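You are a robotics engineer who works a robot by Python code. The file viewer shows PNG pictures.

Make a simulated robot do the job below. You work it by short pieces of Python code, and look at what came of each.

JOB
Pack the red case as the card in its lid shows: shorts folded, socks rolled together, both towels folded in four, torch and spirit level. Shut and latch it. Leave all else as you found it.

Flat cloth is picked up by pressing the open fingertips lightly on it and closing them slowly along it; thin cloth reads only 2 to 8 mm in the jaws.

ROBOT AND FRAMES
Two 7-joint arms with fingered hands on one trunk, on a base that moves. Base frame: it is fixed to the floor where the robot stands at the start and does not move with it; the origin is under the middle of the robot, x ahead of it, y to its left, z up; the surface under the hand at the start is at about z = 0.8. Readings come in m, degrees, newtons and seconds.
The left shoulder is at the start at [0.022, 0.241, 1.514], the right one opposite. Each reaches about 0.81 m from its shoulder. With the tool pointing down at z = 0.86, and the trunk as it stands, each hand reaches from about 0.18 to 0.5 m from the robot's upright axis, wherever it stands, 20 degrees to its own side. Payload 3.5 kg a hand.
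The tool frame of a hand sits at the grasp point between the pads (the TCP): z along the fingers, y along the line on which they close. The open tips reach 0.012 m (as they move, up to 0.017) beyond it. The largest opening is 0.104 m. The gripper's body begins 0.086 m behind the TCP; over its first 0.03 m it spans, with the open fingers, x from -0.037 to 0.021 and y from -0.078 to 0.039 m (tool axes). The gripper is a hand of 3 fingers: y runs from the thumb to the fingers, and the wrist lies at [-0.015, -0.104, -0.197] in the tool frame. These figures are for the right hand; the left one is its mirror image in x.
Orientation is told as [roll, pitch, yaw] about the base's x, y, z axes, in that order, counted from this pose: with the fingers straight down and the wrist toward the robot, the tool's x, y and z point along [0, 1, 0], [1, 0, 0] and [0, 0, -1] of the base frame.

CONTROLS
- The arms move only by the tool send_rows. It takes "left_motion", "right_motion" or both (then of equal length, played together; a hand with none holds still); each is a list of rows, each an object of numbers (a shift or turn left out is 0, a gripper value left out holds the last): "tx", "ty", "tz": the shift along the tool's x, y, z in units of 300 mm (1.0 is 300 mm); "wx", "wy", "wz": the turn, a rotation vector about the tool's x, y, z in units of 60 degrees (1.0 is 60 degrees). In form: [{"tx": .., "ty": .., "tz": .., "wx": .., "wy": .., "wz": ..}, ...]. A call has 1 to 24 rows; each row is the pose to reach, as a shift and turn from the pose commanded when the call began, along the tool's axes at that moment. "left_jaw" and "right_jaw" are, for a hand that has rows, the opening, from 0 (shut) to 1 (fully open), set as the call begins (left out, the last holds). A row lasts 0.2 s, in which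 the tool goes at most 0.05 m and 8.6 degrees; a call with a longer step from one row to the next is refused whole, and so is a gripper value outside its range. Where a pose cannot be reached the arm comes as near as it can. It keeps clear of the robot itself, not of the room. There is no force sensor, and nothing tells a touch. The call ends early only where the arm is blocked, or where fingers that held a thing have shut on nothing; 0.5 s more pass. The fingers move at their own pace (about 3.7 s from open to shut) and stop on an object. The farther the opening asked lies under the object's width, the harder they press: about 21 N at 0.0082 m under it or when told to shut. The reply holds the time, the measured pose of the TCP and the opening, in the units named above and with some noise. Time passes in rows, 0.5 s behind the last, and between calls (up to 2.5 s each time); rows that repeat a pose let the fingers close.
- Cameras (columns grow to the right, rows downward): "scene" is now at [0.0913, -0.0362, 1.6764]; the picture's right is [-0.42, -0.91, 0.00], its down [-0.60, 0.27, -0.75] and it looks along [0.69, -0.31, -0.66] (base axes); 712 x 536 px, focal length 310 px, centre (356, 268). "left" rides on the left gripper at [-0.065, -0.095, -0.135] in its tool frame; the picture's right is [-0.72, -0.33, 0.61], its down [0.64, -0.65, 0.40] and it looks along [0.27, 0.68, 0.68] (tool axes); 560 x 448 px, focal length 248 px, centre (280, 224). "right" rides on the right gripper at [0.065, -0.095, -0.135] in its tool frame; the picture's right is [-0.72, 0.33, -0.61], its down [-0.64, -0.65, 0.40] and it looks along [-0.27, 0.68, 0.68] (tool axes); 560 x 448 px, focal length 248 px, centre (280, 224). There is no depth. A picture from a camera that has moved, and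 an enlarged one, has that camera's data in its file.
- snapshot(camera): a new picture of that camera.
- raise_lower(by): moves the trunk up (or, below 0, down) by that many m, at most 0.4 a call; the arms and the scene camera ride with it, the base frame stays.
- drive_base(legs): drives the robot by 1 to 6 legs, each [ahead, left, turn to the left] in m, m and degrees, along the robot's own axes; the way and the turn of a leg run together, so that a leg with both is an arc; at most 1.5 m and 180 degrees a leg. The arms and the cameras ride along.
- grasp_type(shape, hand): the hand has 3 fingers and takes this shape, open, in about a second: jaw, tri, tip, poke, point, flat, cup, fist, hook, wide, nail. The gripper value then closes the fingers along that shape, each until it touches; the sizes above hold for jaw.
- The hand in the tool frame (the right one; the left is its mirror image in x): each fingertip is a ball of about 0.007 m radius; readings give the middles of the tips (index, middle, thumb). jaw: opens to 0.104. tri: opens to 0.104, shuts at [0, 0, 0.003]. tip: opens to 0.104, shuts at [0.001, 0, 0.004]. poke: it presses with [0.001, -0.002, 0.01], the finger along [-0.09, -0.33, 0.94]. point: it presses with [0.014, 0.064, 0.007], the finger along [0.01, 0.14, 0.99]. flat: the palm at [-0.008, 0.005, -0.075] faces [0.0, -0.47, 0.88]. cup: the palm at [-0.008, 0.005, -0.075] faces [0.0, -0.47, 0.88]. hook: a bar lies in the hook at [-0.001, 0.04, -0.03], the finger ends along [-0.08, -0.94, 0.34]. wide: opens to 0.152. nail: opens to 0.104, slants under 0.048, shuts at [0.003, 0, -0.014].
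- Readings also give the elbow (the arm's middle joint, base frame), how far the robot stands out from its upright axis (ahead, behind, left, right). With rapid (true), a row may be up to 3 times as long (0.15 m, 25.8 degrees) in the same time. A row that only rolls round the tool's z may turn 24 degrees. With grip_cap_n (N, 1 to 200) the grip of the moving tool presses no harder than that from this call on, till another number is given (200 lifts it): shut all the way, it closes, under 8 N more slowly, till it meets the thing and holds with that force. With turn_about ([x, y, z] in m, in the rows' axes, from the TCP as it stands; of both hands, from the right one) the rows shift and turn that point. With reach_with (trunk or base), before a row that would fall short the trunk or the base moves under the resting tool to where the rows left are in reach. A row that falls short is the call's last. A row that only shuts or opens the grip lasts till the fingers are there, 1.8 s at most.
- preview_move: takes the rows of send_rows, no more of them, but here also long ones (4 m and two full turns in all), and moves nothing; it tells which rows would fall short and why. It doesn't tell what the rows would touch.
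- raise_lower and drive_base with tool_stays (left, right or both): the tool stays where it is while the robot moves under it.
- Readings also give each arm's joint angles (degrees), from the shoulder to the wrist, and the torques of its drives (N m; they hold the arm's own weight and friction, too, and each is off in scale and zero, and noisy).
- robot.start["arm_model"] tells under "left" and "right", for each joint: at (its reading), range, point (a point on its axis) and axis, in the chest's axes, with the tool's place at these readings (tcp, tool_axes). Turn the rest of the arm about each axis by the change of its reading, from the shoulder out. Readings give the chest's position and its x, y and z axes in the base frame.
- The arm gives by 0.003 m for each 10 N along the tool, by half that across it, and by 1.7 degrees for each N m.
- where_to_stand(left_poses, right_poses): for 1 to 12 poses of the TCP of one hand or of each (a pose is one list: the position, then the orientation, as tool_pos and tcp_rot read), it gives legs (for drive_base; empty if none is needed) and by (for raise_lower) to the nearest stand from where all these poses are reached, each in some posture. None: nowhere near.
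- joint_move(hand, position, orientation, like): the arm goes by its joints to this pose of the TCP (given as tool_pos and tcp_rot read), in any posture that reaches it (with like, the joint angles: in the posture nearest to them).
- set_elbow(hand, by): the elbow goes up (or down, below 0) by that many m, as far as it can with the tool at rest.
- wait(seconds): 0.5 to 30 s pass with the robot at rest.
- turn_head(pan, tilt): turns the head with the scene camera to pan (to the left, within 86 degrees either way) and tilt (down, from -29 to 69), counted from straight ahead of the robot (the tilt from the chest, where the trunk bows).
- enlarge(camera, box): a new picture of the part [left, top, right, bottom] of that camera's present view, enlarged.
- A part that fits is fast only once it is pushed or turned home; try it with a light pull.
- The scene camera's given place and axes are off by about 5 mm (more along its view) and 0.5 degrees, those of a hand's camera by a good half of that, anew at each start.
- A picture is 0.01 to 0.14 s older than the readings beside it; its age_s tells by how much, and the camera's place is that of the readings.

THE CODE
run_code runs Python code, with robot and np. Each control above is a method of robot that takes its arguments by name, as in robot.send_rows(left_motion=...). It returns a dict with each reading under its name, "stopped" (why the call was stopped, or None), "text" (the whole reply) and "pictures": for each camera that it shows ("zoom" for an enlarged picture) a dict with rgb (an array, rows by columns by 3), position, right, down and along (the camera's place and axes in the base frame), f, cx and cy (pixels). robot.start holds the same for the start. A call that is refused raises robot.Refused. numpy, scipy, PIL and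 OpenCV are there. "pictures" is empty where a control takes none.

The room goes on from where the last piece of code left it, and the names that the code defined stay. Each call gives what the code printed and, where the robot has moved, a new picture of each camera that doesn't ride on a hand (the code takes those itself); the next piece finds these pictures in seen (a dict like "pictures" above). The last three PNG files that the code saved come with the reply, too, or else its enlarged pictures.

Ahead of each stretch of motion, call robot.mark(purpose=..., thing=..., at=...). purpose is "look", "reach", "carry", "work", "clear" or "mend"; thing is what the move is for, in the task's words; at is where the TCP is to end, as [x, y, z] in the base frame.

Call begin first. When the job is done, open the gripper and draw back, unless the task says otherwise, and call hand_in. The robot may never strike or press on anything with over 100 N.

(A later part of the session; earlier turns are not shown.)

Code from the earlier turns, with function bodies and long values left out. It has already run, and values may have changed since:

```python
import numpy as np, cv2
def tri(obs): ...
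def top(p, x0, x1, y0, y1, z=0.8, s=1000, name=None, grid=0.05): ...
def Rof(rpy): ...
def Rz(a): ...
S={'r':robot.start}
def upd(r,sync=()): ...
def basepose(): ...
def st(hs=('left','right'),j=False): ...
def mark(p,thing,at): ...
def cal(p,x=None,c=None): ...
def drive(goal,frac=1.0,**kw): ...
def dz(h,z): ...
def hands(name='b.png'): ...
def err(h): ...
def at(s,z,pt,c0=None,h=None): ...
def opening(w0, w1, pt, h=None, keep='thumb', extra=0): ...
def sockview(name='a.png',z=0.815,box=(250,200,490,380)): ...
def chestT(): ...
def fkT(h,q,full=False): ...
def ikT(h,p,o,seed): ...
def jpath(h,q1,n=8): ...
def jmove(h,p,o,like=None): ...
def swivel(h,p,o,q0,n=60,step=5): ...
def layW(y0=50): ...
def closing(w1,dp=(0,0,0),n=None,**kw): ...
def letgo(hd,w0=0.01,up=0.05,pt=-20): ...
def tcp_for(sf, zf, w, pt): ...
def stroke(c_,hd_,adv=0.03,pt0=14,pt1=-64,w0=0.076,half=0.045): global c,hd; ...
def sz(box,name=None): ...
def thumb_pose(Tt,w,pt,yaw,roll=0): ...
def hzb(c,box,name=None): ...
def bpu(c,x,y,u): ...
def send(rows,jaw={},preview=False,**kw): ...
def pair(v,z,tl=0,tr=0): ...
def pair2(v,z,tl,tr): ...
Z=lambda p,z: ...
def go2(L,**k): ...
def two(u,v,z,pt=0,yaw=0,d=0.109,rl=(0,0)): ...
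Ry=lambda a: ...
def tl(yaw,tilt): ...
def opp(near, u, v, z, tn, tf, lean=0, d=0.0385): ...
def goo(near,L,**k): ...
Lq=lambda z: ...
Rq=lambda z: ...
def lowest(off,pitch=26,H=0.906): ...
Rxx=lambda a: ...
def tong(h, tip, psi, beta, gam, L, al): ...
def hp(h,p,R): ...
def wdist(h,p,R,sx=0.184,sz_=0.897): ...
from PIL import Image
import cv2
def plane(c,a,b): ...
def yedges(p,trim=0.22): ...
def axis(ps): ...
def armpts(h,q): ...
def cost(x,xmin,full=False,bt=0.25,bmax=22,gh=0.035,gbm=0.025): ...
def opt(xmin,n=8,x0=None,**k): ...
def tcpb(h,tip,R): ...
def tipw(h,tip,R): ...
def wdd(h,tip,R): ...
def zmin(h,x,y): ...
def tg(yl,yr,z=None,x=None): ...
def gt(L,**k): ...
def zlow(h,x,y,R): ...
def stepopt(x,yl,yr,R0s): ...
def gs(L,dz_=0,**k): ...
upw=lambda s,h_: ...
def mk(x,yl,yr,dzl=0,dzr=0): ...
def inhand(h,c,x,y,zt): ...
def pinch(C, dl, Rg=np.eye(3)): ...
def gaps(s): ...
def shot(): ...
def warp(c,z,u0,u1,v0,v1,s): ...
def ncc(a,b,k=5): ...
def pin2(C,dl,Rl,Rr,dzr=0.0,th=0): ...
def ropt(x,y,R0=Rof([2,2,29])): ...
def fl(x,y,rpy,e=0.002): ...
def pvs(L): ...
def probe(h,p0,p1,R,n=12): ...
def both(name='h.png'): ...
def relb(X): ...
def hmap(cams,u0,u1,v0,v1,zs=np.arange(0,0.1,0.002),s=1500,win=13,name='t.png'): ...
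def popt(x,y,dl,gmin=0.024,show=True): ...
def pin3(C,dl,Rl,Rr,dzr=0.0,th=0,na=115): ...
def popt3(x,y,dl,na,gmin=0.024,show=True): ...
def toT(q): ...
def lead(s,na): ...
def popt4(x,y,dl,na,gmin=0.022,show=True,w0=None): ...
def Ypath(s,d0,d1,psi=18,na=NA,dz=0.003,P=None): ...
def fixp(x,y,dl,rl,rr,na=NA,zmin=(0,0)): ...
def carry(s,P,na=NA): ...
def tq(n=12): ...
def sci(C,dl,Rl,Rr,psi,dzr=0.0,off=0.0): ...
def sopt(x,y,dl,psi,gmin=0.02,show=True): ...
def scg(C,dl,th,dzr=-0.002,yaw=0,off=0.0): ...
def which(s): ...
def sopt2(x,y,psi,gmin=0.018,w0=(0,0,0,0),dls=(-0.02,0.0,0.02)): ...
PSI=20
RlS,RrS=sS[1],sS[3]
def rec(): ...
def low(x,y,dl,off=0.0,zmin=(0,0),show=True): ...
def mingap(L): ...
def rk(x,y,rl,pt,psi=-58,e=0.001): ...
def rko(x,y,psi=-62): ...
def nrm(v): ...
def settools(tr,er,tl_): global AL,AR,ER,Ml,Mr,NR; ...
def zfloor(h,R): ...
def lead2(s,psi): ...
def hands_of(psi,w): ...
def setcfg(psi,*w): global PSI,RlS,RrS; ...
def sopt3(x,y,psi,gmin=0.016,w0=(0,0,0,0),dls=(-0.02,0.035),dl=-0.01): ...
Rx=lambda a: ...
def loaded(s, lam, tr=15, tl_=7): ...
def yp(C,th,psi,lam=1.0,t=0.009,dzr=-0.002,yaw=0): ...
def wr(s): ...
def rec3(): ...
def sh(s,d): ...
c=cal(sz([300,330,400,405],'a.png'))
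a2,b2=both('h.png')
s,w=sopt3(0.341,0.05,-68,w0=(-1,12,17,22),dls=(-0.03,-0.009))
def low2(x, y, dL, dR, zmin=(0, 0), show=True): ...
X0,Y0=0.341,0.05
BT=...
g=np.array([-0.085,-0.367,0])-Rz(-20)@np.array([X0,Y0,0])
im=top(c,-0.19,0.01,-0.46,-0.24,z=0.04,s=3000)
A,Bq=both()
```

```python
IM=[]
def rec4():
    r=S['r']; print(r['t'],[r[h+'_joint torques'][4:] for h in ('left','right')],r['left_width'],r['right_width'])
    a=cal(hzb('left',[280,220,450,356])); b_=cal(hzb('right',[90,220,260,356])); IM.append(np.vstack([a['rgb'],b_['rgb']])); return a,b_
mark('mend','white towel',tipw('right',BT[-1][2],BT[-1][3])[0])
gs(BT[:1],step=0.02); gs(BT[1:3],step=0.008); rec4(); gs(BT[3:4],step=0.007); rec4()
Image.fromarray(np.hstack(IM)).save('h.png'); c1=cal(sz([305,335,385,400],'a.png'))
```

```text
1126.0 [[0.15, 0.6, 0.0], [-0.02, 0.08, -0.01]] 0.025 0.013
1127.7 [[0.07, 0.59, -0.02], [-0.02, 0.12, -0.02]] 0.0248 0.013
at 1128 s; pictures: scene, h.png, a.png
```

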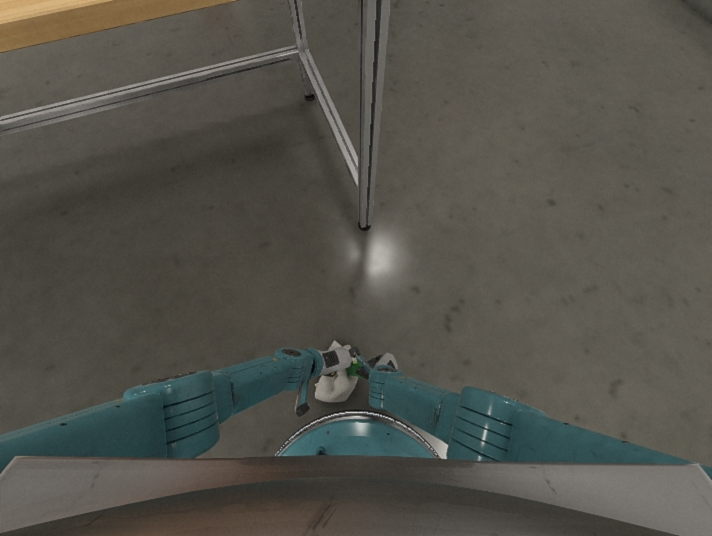

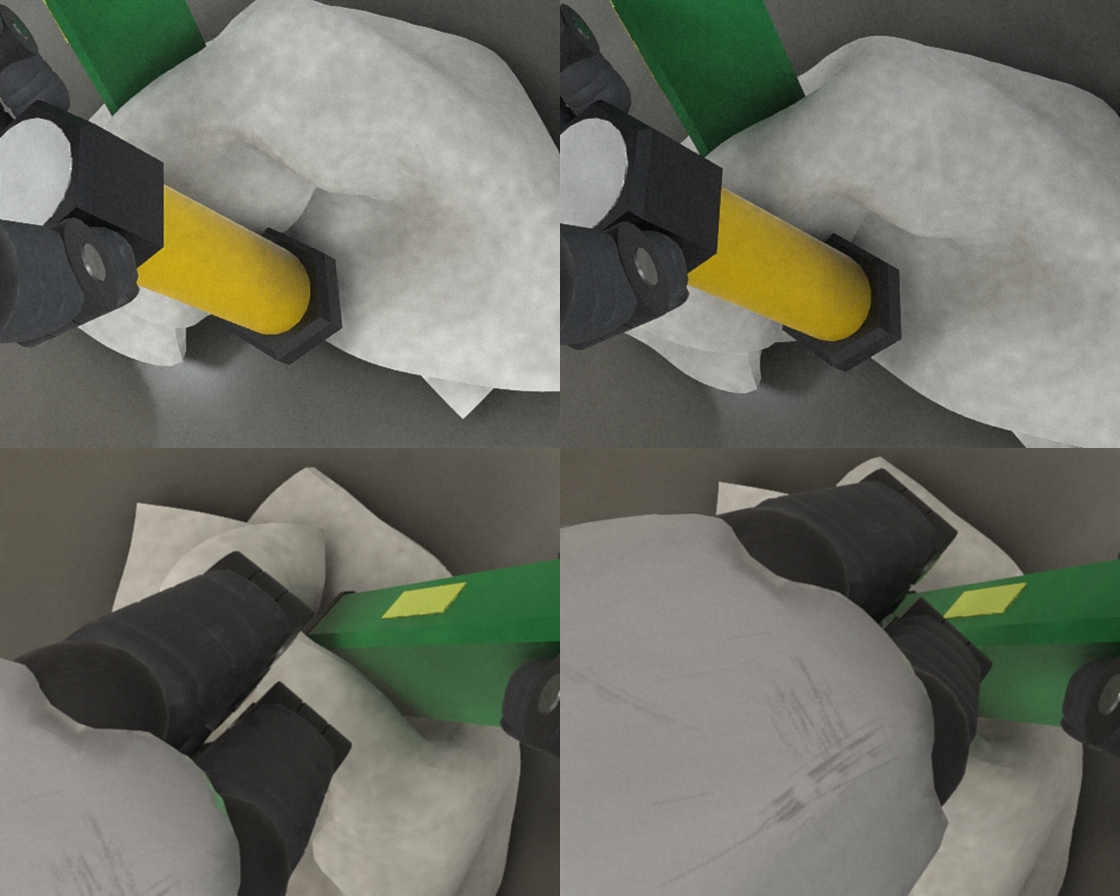

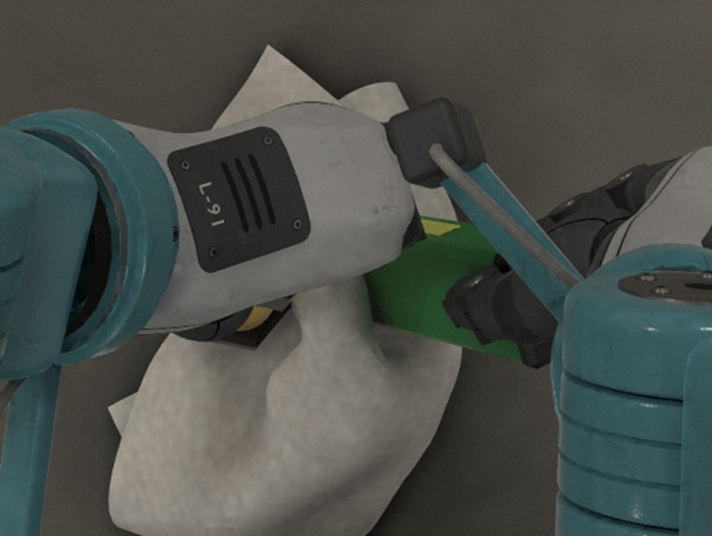

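```python
IM=[]
sB=BT[-1]; sq=upw(loaded(sB,1.0,tr=3.5,tl_=4.5),0.003)
gs([sB,sq],step=0.005,ang=2.5); rec4(); gs([upw(sq,0.03)],step=0.012); rec4()
Image.fromarray(np.hstack(IM)).save('h.png'); c1=cal(sz([305,335,385,400],'a.png')); A=cal(hzb('left',[315,240,425,328],'b.png'))
```

```text
1129.3 [[0.31, 1.25, 0.02], [0.12, 0.68, -0.1]] 0.0248 0.013
1130.6 [[0.06, 1.06, 0.03], [0.13, 0.72, -0.08]] 0.0248 0.0132
at 1131 s; pictures: scene, h.png, a.png, b.png
```

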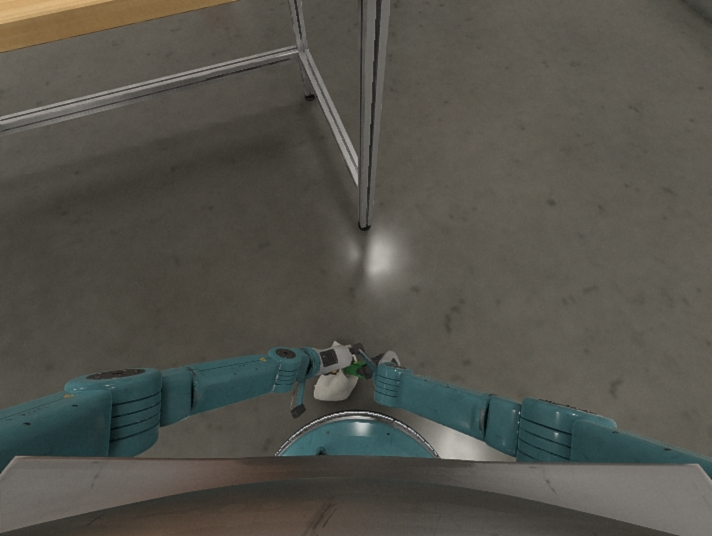

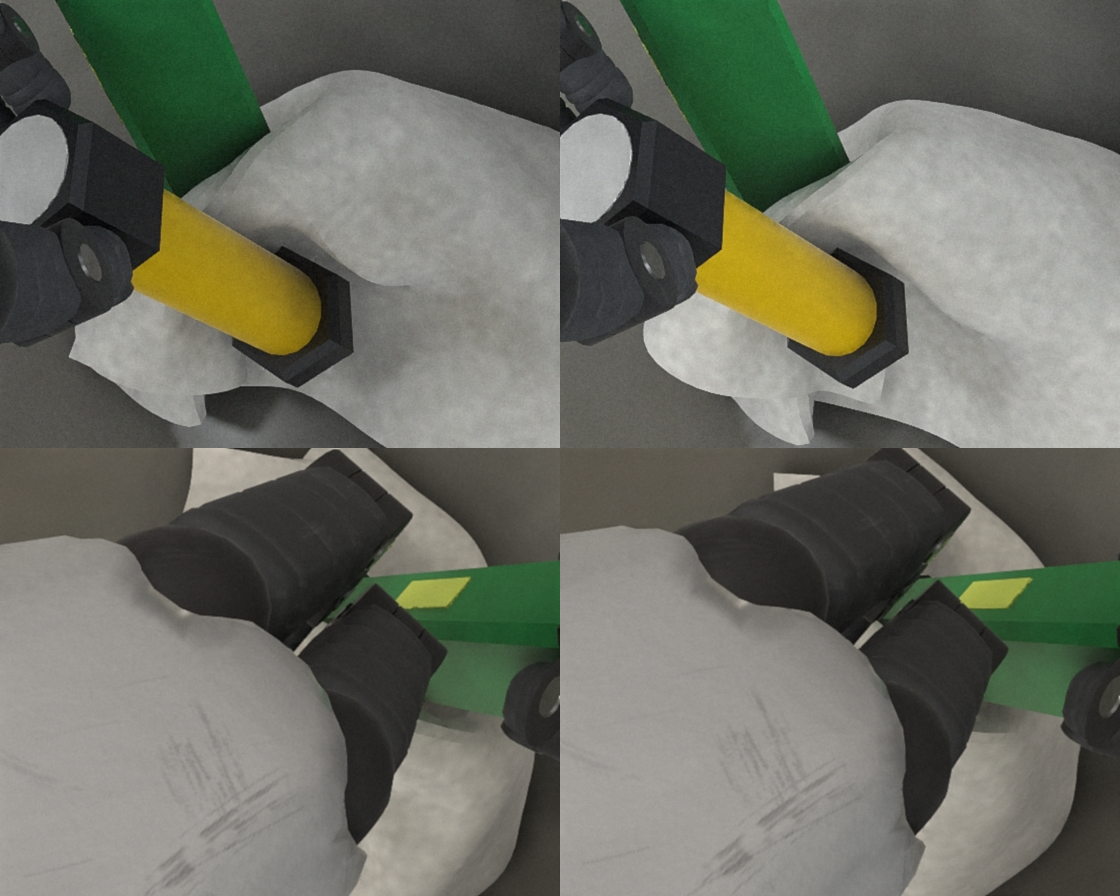

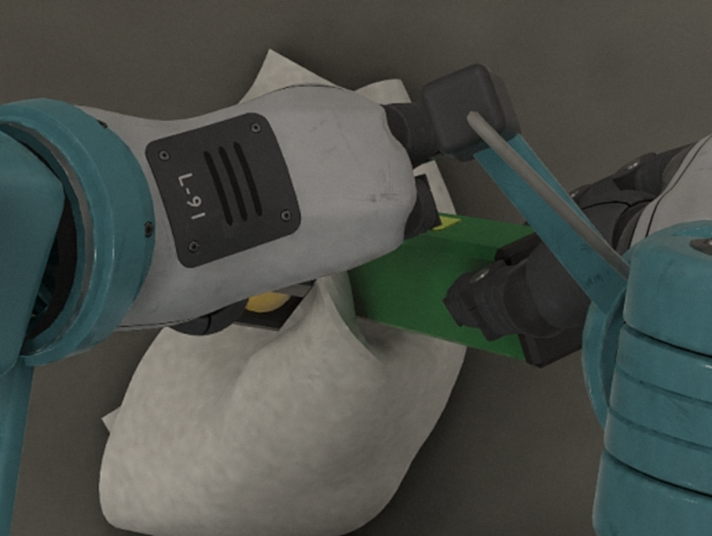

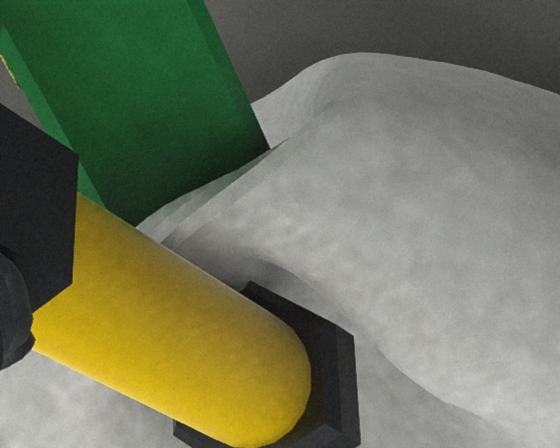

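```python
A1=cal(hzb('left',[315,240,425,328]))
r=robot.wait(seconds=2.0); upd(r); print(r['t'],[r[h+'_joint torques'][4:] for h in ('left','right')])
A2=cal(hzb('left',[315,240,425,328]))
Image.fromarray(np.hstack([A['rgb'],A1['rgb'],A2['rgb']])).save('h.png')
def flow(a,b_):
    g=lambda x:cv2.GaussianBlur(cv2.cvtColor(np.ascontiguousarray(x['rgb']),cv2.COLOR_RGB2GRAY),(0,0),1.5)
    F=cv2.calcOpticalFlowFarneback(g(a),g(b_),None,0.5,3,41,5,7,1.5,0)
    return [np.round(F[y,x],1).tolist() for x,y in ((200,210),(260,180),(300,230),(380,250),(450,150),(260,90),(330,330))]
print(flow(A,A1)); print(flow(A1,A2))
```

```text
1132.6 [[0.07, 0.87, 0.05], [0.05, 0.7, -0.05]]
[[0.10000000149011612, -0.0], [0.0, 0.0], [0.10000000149011612, -0.0], [0.0, -0.0], [-0.0, -0.0], [-0.0, -0.0], [-0.10000000149011612, -0.10000000149011612]]
[[2.5999999046325684, 1.899999976158142], [2.4000000953674316, 3.5999999046325684], [0.0, -0.0], [0.0, 0.0], [0.0, 0.0], [1.7999999523162842, -0.10000000149011612], [7.5, -5.699999809265137]]
at 1133 s; pictures: scene, h.png
```

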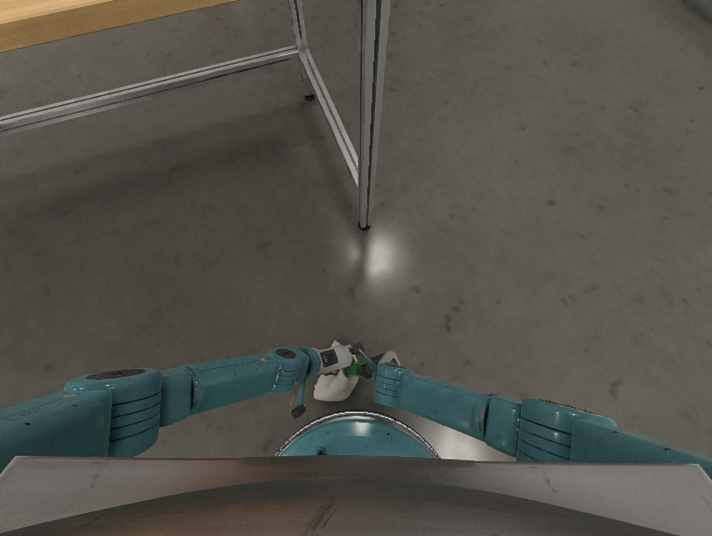

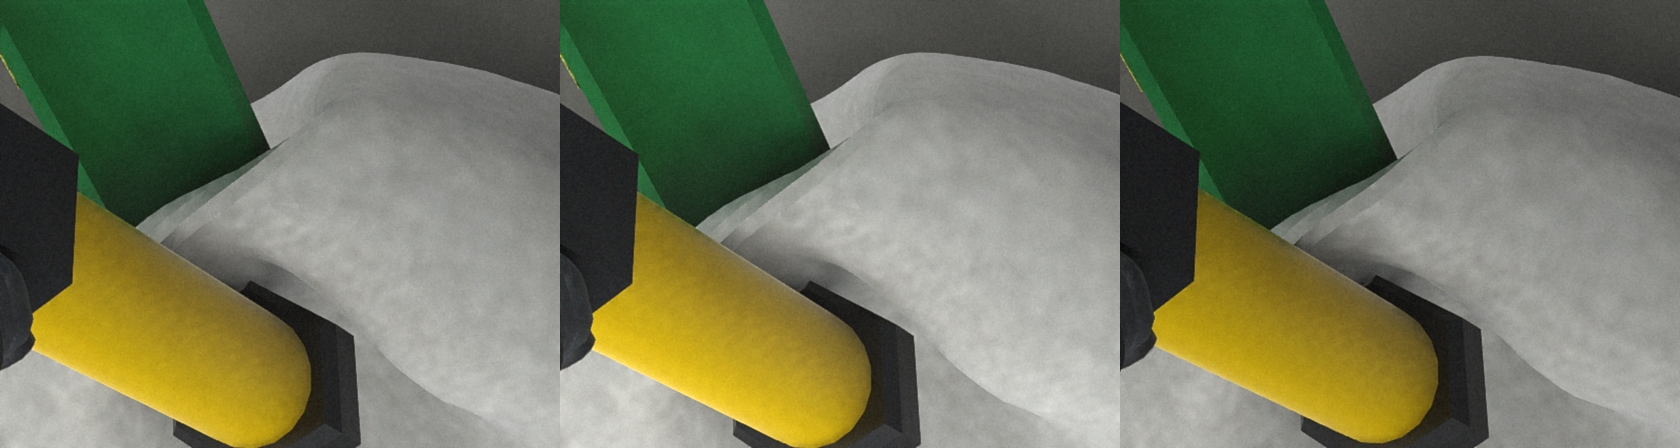

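```python
IM=[]
def rec5():
    r=S['r']; print(r['t'],[r[h+'_joint torques'][4:] for h in ('left','right')],r['left_width'],r['right_width'])
    a=cal(hzb('left',[315,240,425,328])); b_=cal(hzb('left',[280,220,500,396])); IM.append(np.vstack([a['rgb'],b_['rgb']])); return a,b_
sq2=upw(loaded(sB,1.0,tr=6,tl_=7),0.002)
gs([upw(sq2,0.032),upw(sq2,0.08)],step=0.016); rec5()
Image.fromarray(np.hstack(IM)).save('h.png'); c1=cal(sz([305,335,385,400],'a.png'))
```

```text
1133.9 [[-0.1, 1.25, 0.1], [0.33, 0.94, -0.12]] 0.0252 0.0134
at 1134 s; pictures: scene, h.png, a.png
```

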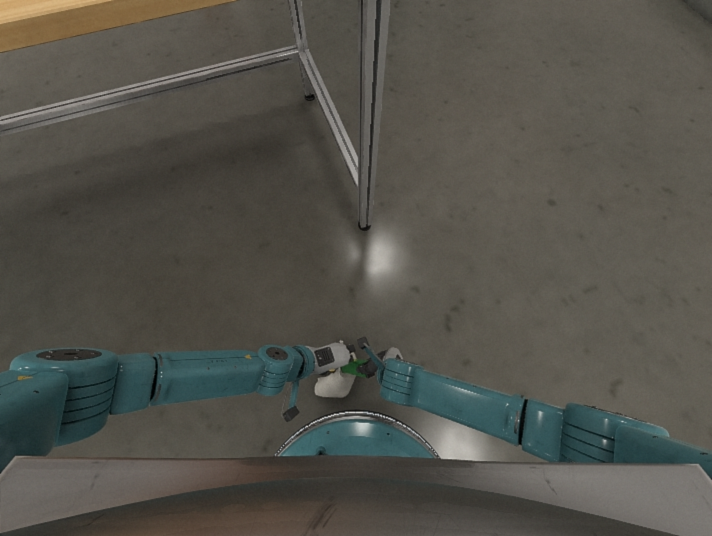

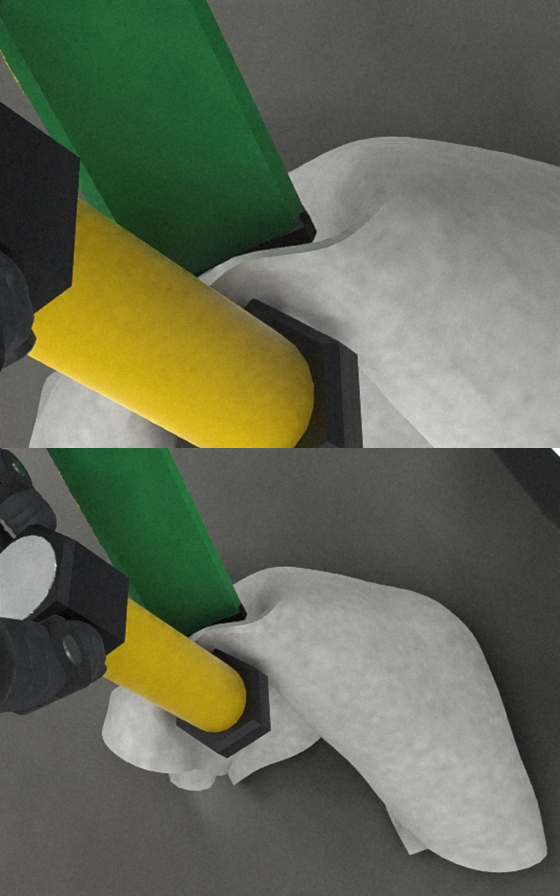

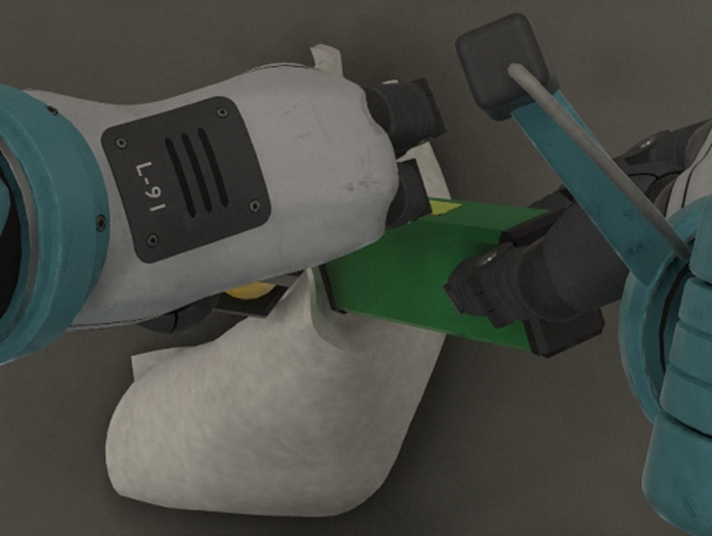

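```python
IM=[]
gs([sh(sq2,(0.006,0,0.16))],step=0.022); rec5()
Image.fromarray(np.hstack(IM)).save('h.png'); c1=cal(sz([300,330,390,400],'a.png'))
```

```text
1136.1 [[-0.25, 0.96, 0.06], [0.29, 0.85, -0.07]] 0.0252 0.0134
at 1136 s; pictures: scene, h.png, a.png
```

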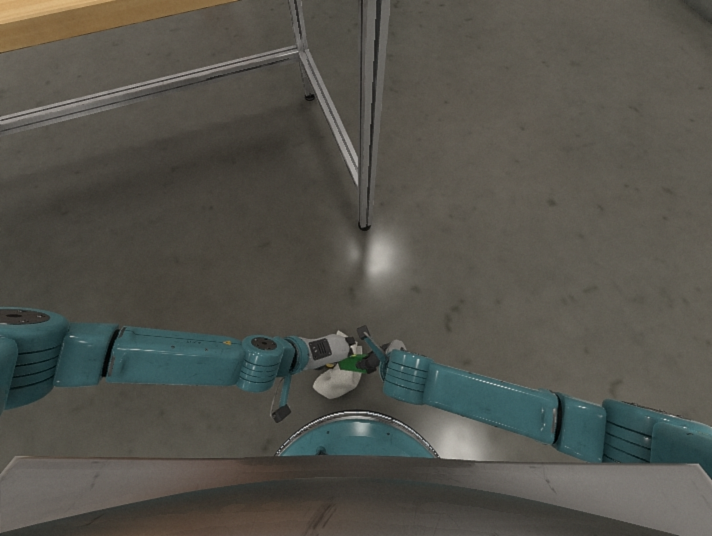

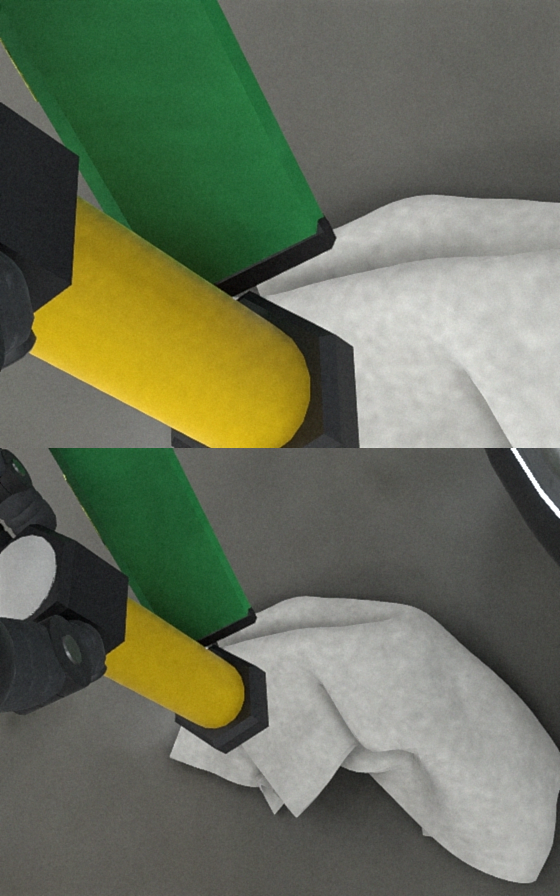

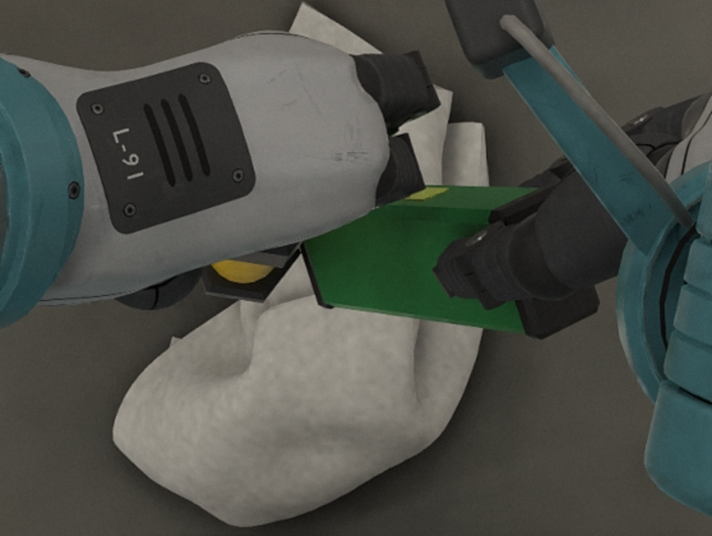

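```python
sP=sh(sB,(0.006,0,0.162)); sP=(sP[0]+[-0.005,0.012,0],sP[1],sP[2]+[0.005,-0.012,0],sP[3])
Rl_,Rr_=hands_of(-60,(-3,10,15,30))
sV=(np.array([0.33,0.19,0.12]),Rl_,np.array([0.37,-0.07,0.12]),Rr_)
L=[sP,sV]; t=gs(L,preview=True); print(mingap(L),t[:200])
mark('look','white towel',tipw('right',sV[2],sV[3])[0])
gs(L,step=0.035); st(('left','right')); print(S['r']['left_fingertips'],S['r']['right_fingertips'])
hands('h0.png'); c=cal(sz([295,325,400,405],'a.png')); a2,b2=both('h.png')
```

```text
0.018 every row is in reach
left T [-0.0376 -0.2478  0.227 ] rpy [ -0.7   1.7 -79.5] err mm [-0.5  0.7 -0.3] w 0.0252
right T [-0.1161 -0.5548  0.2288] rpy [ 11.6  37.8 -69.3] err mm [-0.4  0.3 -0.3] w 0.013
t 1138.4 base [ -0.4214  -0.2943 -20.1   ] chest z 0.9092
[[-0.0066, 0.0177, 0.0046], [0.0111, 0.0194, 0.0045], [0.0, -0.0241, 0.003]] [[0.0069, 0.0121, 0.0035], [-0.0106, 0.013, 0.0042], [0.0006, -0.0187, 0.0046]]
at 1138 s; pictures: scene, h0.png, a.png, h.png
```

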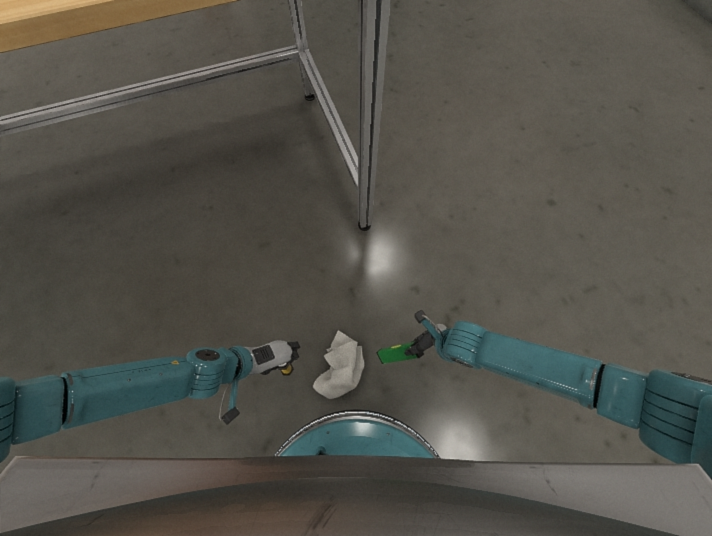

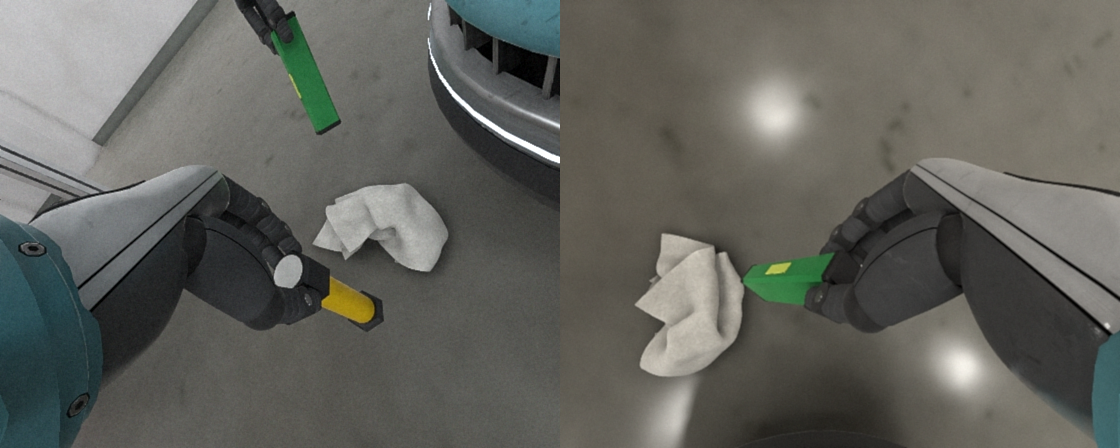

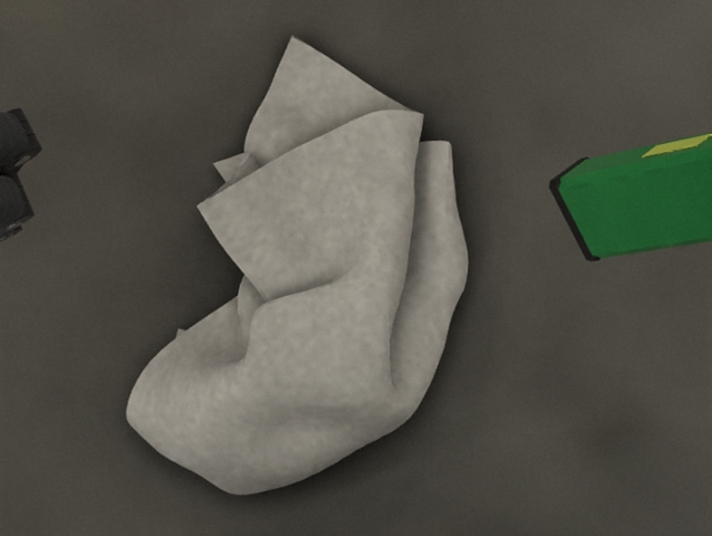

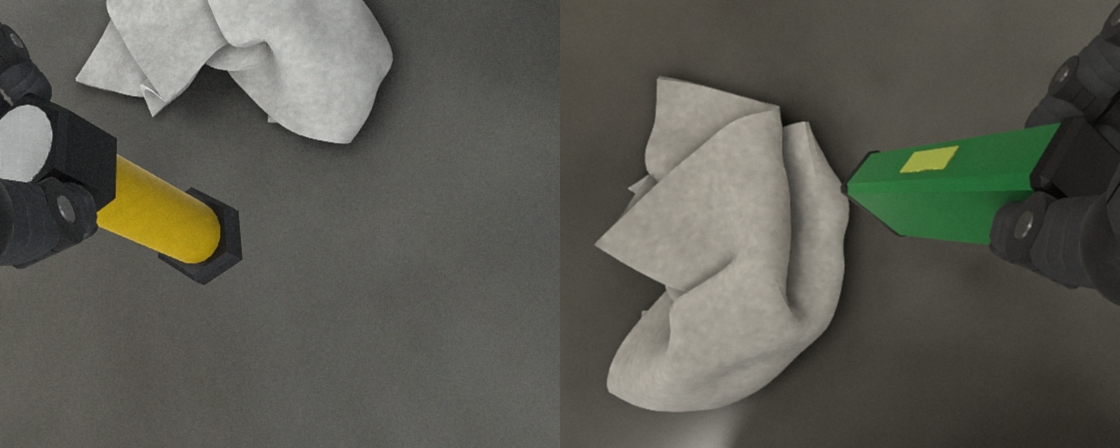

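```python
A=cal(hzb('left',[305,170,455,290])); Bq=cal(hzb('right',[50,220,260,388])); Image.fromarray(np.hstack([A['rgb'],Bq['rgb']])).save('h.png')
H,Q=hmap([c,A,Bq],-0.2,0.03,-0.46,-0.22,win=10)
print('torch',inhand('left',a2,200,236,0.104).round(4),'level',inhand('right',b2,(310+340)/2,(152+234)/2,0.127).round(4))
```

```text
torch [-0.0046 -0.0164  0.104 ] level [0.0125 0.0214 0.127 ]
at 1138 s; pictures: h.png, t.png
```

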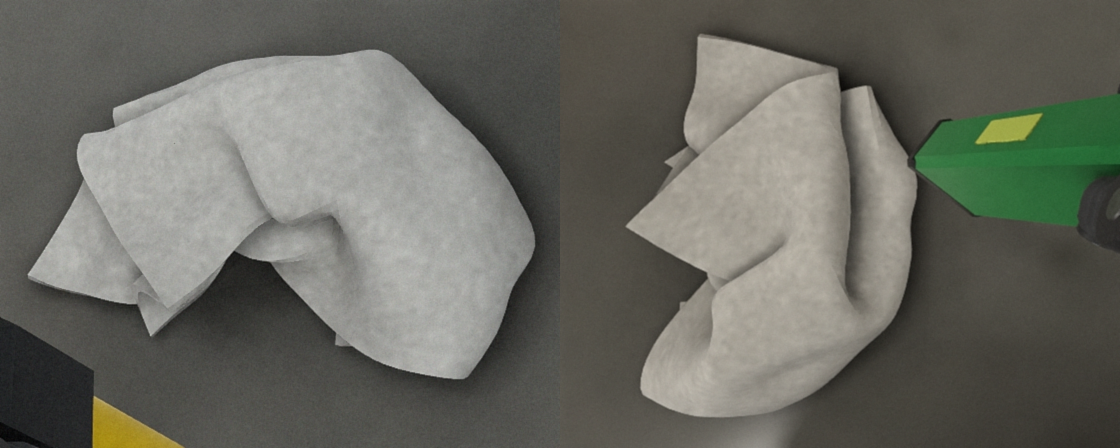

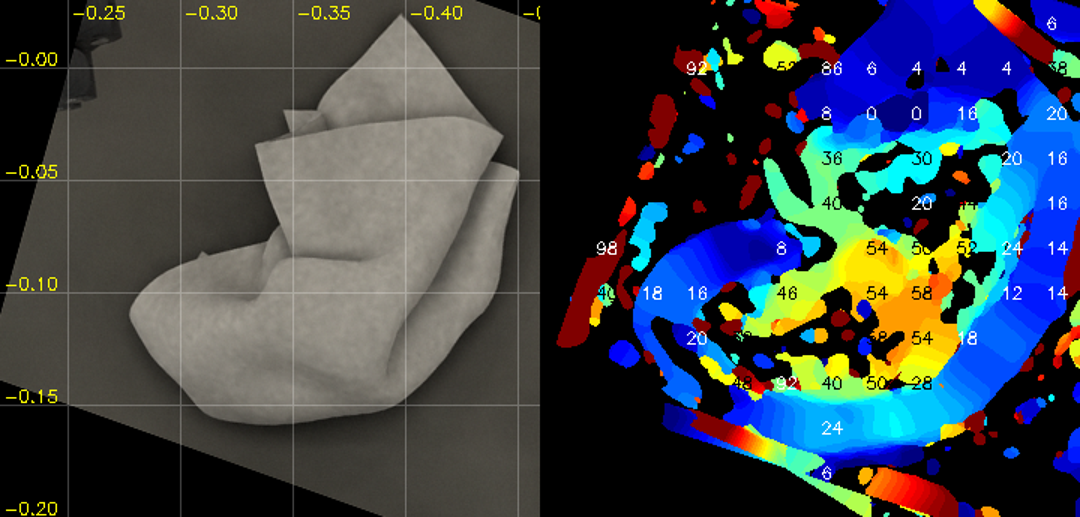

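```python
settools((0.0125,0.0214,0.127),(0.983,0.104,-0.15),(-0.0045,-0.0168,0.108))
mark('mend','white towel',(-0.09,-0.5,0.15))
drive((-0.404,-0.291,-27.0)); b=basepose()
def Lp(u,v,z,pitch,roll=-1,psi=-72):
    q=relb(np.array([u,v,0.])); R=Rz(psi)@Rof([roll,pitch,0])@Ml.T; q[2]=max(z,zlow('left',q[0],q[1],R),zfloor('left',R)); return q,R
def Rp(u,v,z,pitch,roll=16,psi=-72):
    q=relb(np.array([u,v,0.])); R=Rz(psi)@Rof([roll,pitch,0])@Mr.T; q[2]=max(z,zlow('right',q[0],q[1],R),zfloor('right',R)); return q,R
L=[Lp(-0.053,-0.302,0.08,14)+Rp(-0.078,-0.458,0.08,24),Lp(-0.053,-0.302,0.02,14)+Rp(-0.078,-0.458,0.025,24),Lp(-0.057,-0.333,0.02,14)+Rp(-0.073,-0.424,0.024,24)]
for s in L: print(s[0].round(3),s[2].round(3),np.round(lead2(s,-72),3),np.round(gaps(s),3))
t=gs(L,preview=True); print(mingap(L),t[:300])
if t.startswith('every'):
    gs(L[:2],step=0.03); IM=[]; rec4(); gs(L[2:],step=0.008); rec4()
    Image.fromarray(np.hstack(IM)).save('h.png'); c1=cal(sz([300,325,395,400],'a.png')); a2,b2=both('h0.png')
```

```text
[[ 0.98 -0.13  0.13]
 [ 0.1   0.98  0.18]
 [-0.15 -0.16  0.98]] [[ 1.   -0.01 -0.04]
 [-0.    0.99 -0.14]
 [ 0.04  0.14  0.99]]
left T [-0.017  -0.2915  0.227 ] rpy [ -0.7   1.7 -86.3] err mm [0. 0. 0.] w 0.0252
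right T [-0.1316 -0.5869  0.2289] rpy [ 11.6  37.8 -76.3] err mm [0. 0. 0.] w 0.013
t 1139.5 base [ -0.4093  -0.2963 -27.2   ] chest z 0.9093
[0.32  0.158 0.08 ] [0.369 0.008 0.08 ] [0.076 0.084] [0.098 0.079]
[0.32  0.158 0.02 ] [0.369 0.008 0.025] [0.017 0.029] [0.098 0.045]
[0.33  0.128 0.025] [0.357 0.04  0.03 ] [0.021 0.035] [0.039 0.038]
0.039 every row is in reach
1142.2 [[0.15, 0.48, 0.02], [-0.03, 0.09, 0.0]] 0.0252 0.0132
1143.9 [[0.14, 0.42, 0.05], [-0.02, 0.11, -0.02]] 0.0252 0.0132
at 1144 s; pictures: scene, h.png, a.png, h0.png
```

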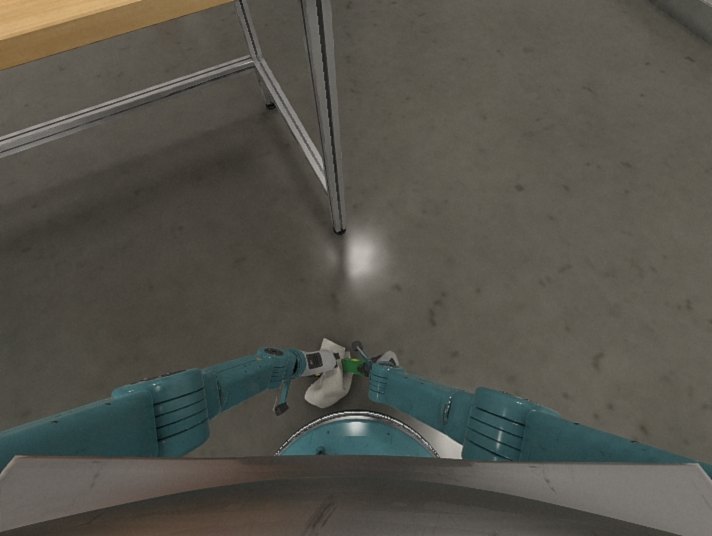

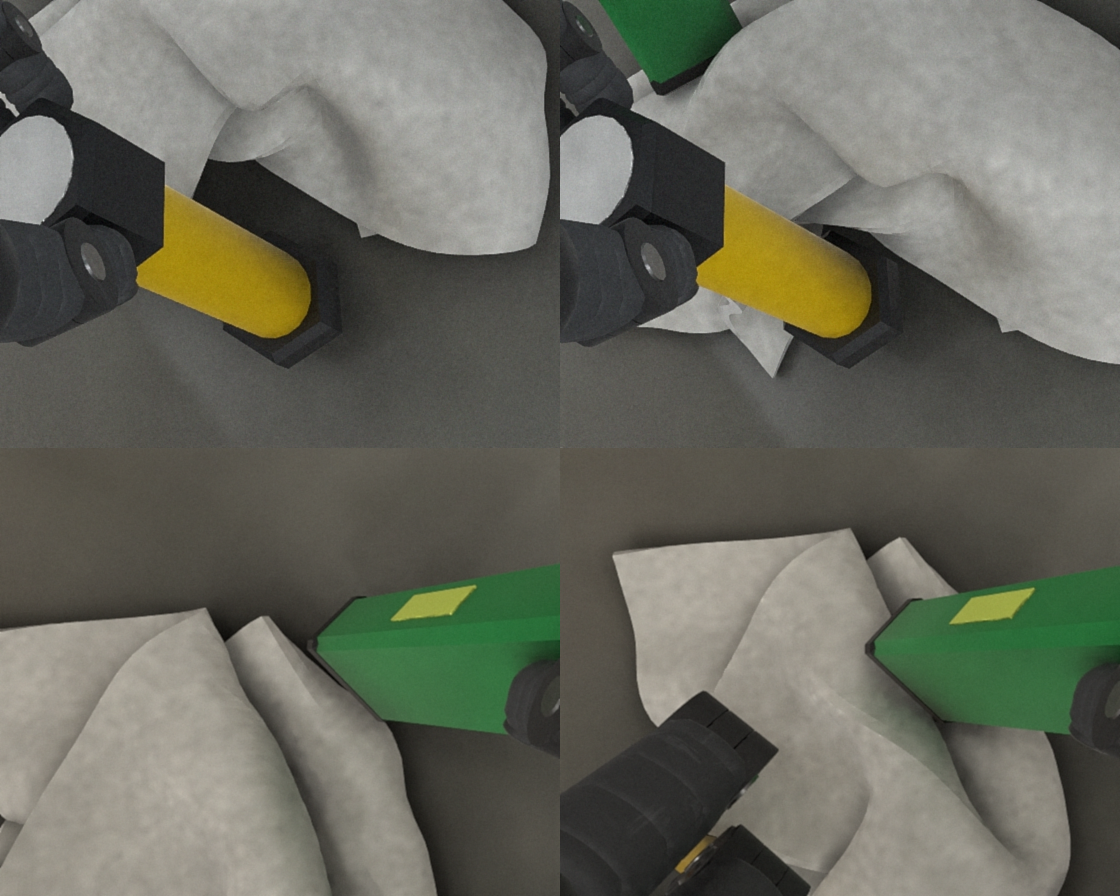

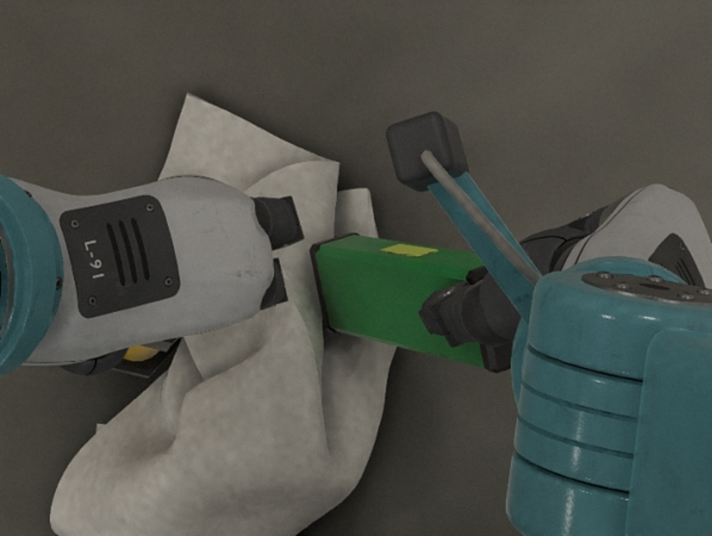

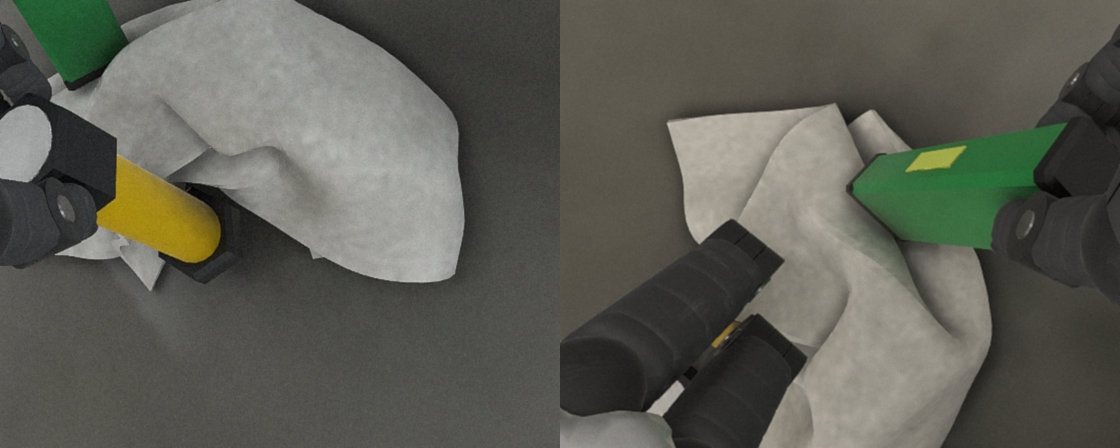

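```python
Rs=L[-1][2:]
L2=[Lp(-0.056,-0.343,0.034,11)+Rs,Lp(-0.056,-0.352,0.048,4)+Rs,Lp(-0.059,-0.368,0.056,-2)+Rs]
for s in L2: print(s[0].round(3),s[2].round(3),np.round(lead2(s,-72),3),np.round(gaps(s),3))
t=gs(L2,preview=True); print(mingap(L2),t[:300])
if t.startswith('every'):
    IM=[]; gs(L2[:2],step=0.008,ang=3); rec4(); gs(L2[2:],step=0.007,ang=3); rec4()
    Image.fromarray(np.hstack(IM)).save('h.png'); c1=cal(sz([300,325,395,400],'a.png'))
```

```text
[0.336 0.12  0.034] [0.357 0.04  0.03 ] [0.031 0.035] [0.038 0.044]
[0.34  0.112 0.048] [0.357 0.04  0.03 ] [0.047 0.035] [0.045 0.052]
[0.344 0.096 0.056] [0.357 0.04  0.03 ] [0.057 0.035] [0.047 0.053]
0.038 every row is in reach
1146.1 [[0.21, 0.65, 0.01], [-0.06, 0.07, -0.01]] 0.0252 0.0137
1147.1 [[0.33, 0.84, -0.01], [-0.03, 0.05, -0.01]] 0.0252 0.0137
at 1147 s; pictures: scene, h.png, a.png
```

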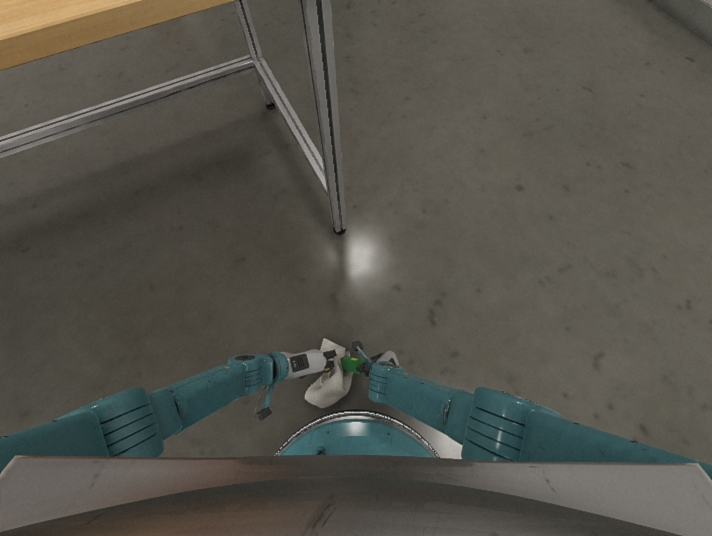

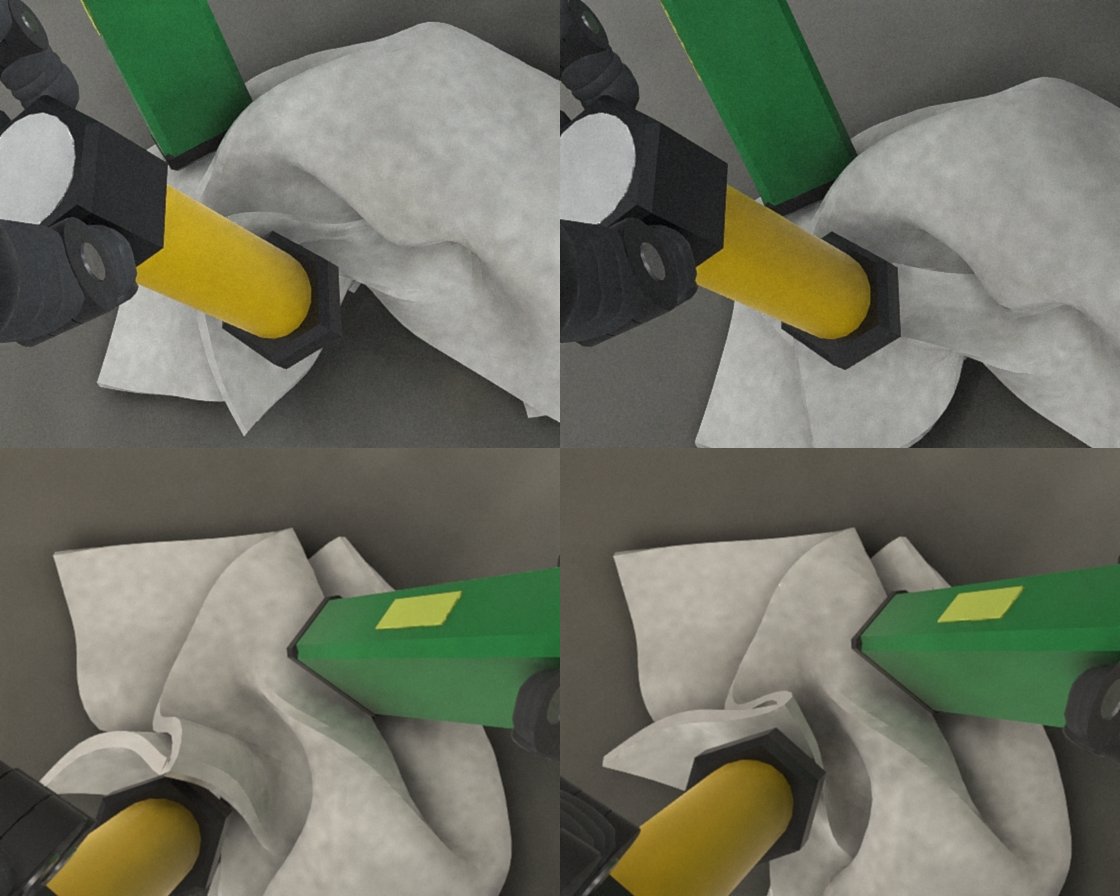

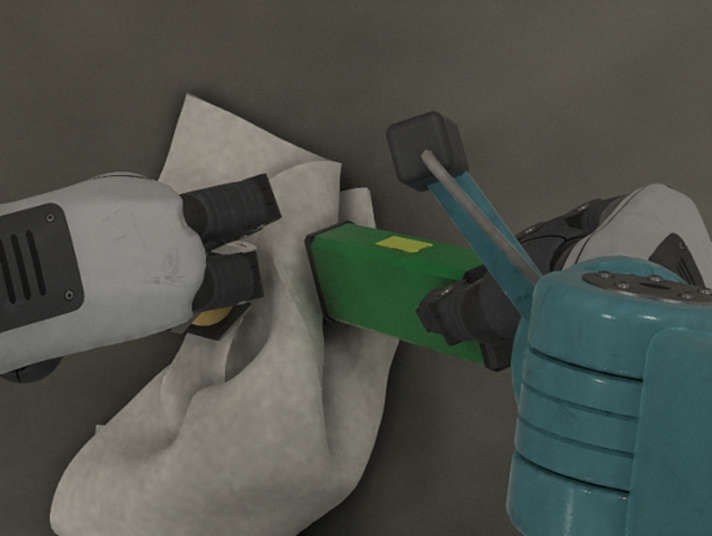

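```python
L3=[Lp(-0.057,-0.350,0.052,4)+Rs,Lp(-0.057,-0.345,0.02,13)+Rs,Lp(-0.064,-0.372,0.02,12)+Rs,Lp(-0.068,-0.390,0.02,11)+Rs]
for s in L3: print(s[0].round(3),s[2].round(3),np.round(lead2(s,-72),3),np.round(gaps(s),3))
t=gs(L3,preview=True); print(mingap(L3),t[:300])
if t.startswith('every'):
    mark('mend','white towel',tipw('left',L3[-1][0],L3[-1][1])[0])
    IM=[]; gs(L3[:2],step=0.012,ang=5); rec4(); gs(L3[2:],step=0.008,ang=3); rec4()
    Image.fromarray(np.hstack(IM)).save('h.png'); c1=cal(sz([300,325,395,400],'a.png'))
```

```text
[0.338 0.113 0.052] [0.357 0.04  0.03 ] [0.051 0.035] [0.046 0.053]
[0.336 0.118 0.028] [0.357 0.04  0.03 ] [0.024 0.035] [0.034 0.039]
[0.342 0.09  0.033] [0.357 0.04  0.03 ] [0.029 0.035] [0.018 0.035]
[0.346 0.073 0.037] [0.357 0.04  0.03 ] [0.034 0.035] [0.012 0.034]
0.012 every row is in reach
1148.4 [[0.19, 0.46, -0.01], [-0.04, 0.06, -0.01]] 0.0252 0.0137
1150.4 [[0.29, 0.71, 0.02], [-0.06, 0.16, 0.03]] 0.0252 0.0134
at 1151 s; pictures: scene, h.png, a.png
```

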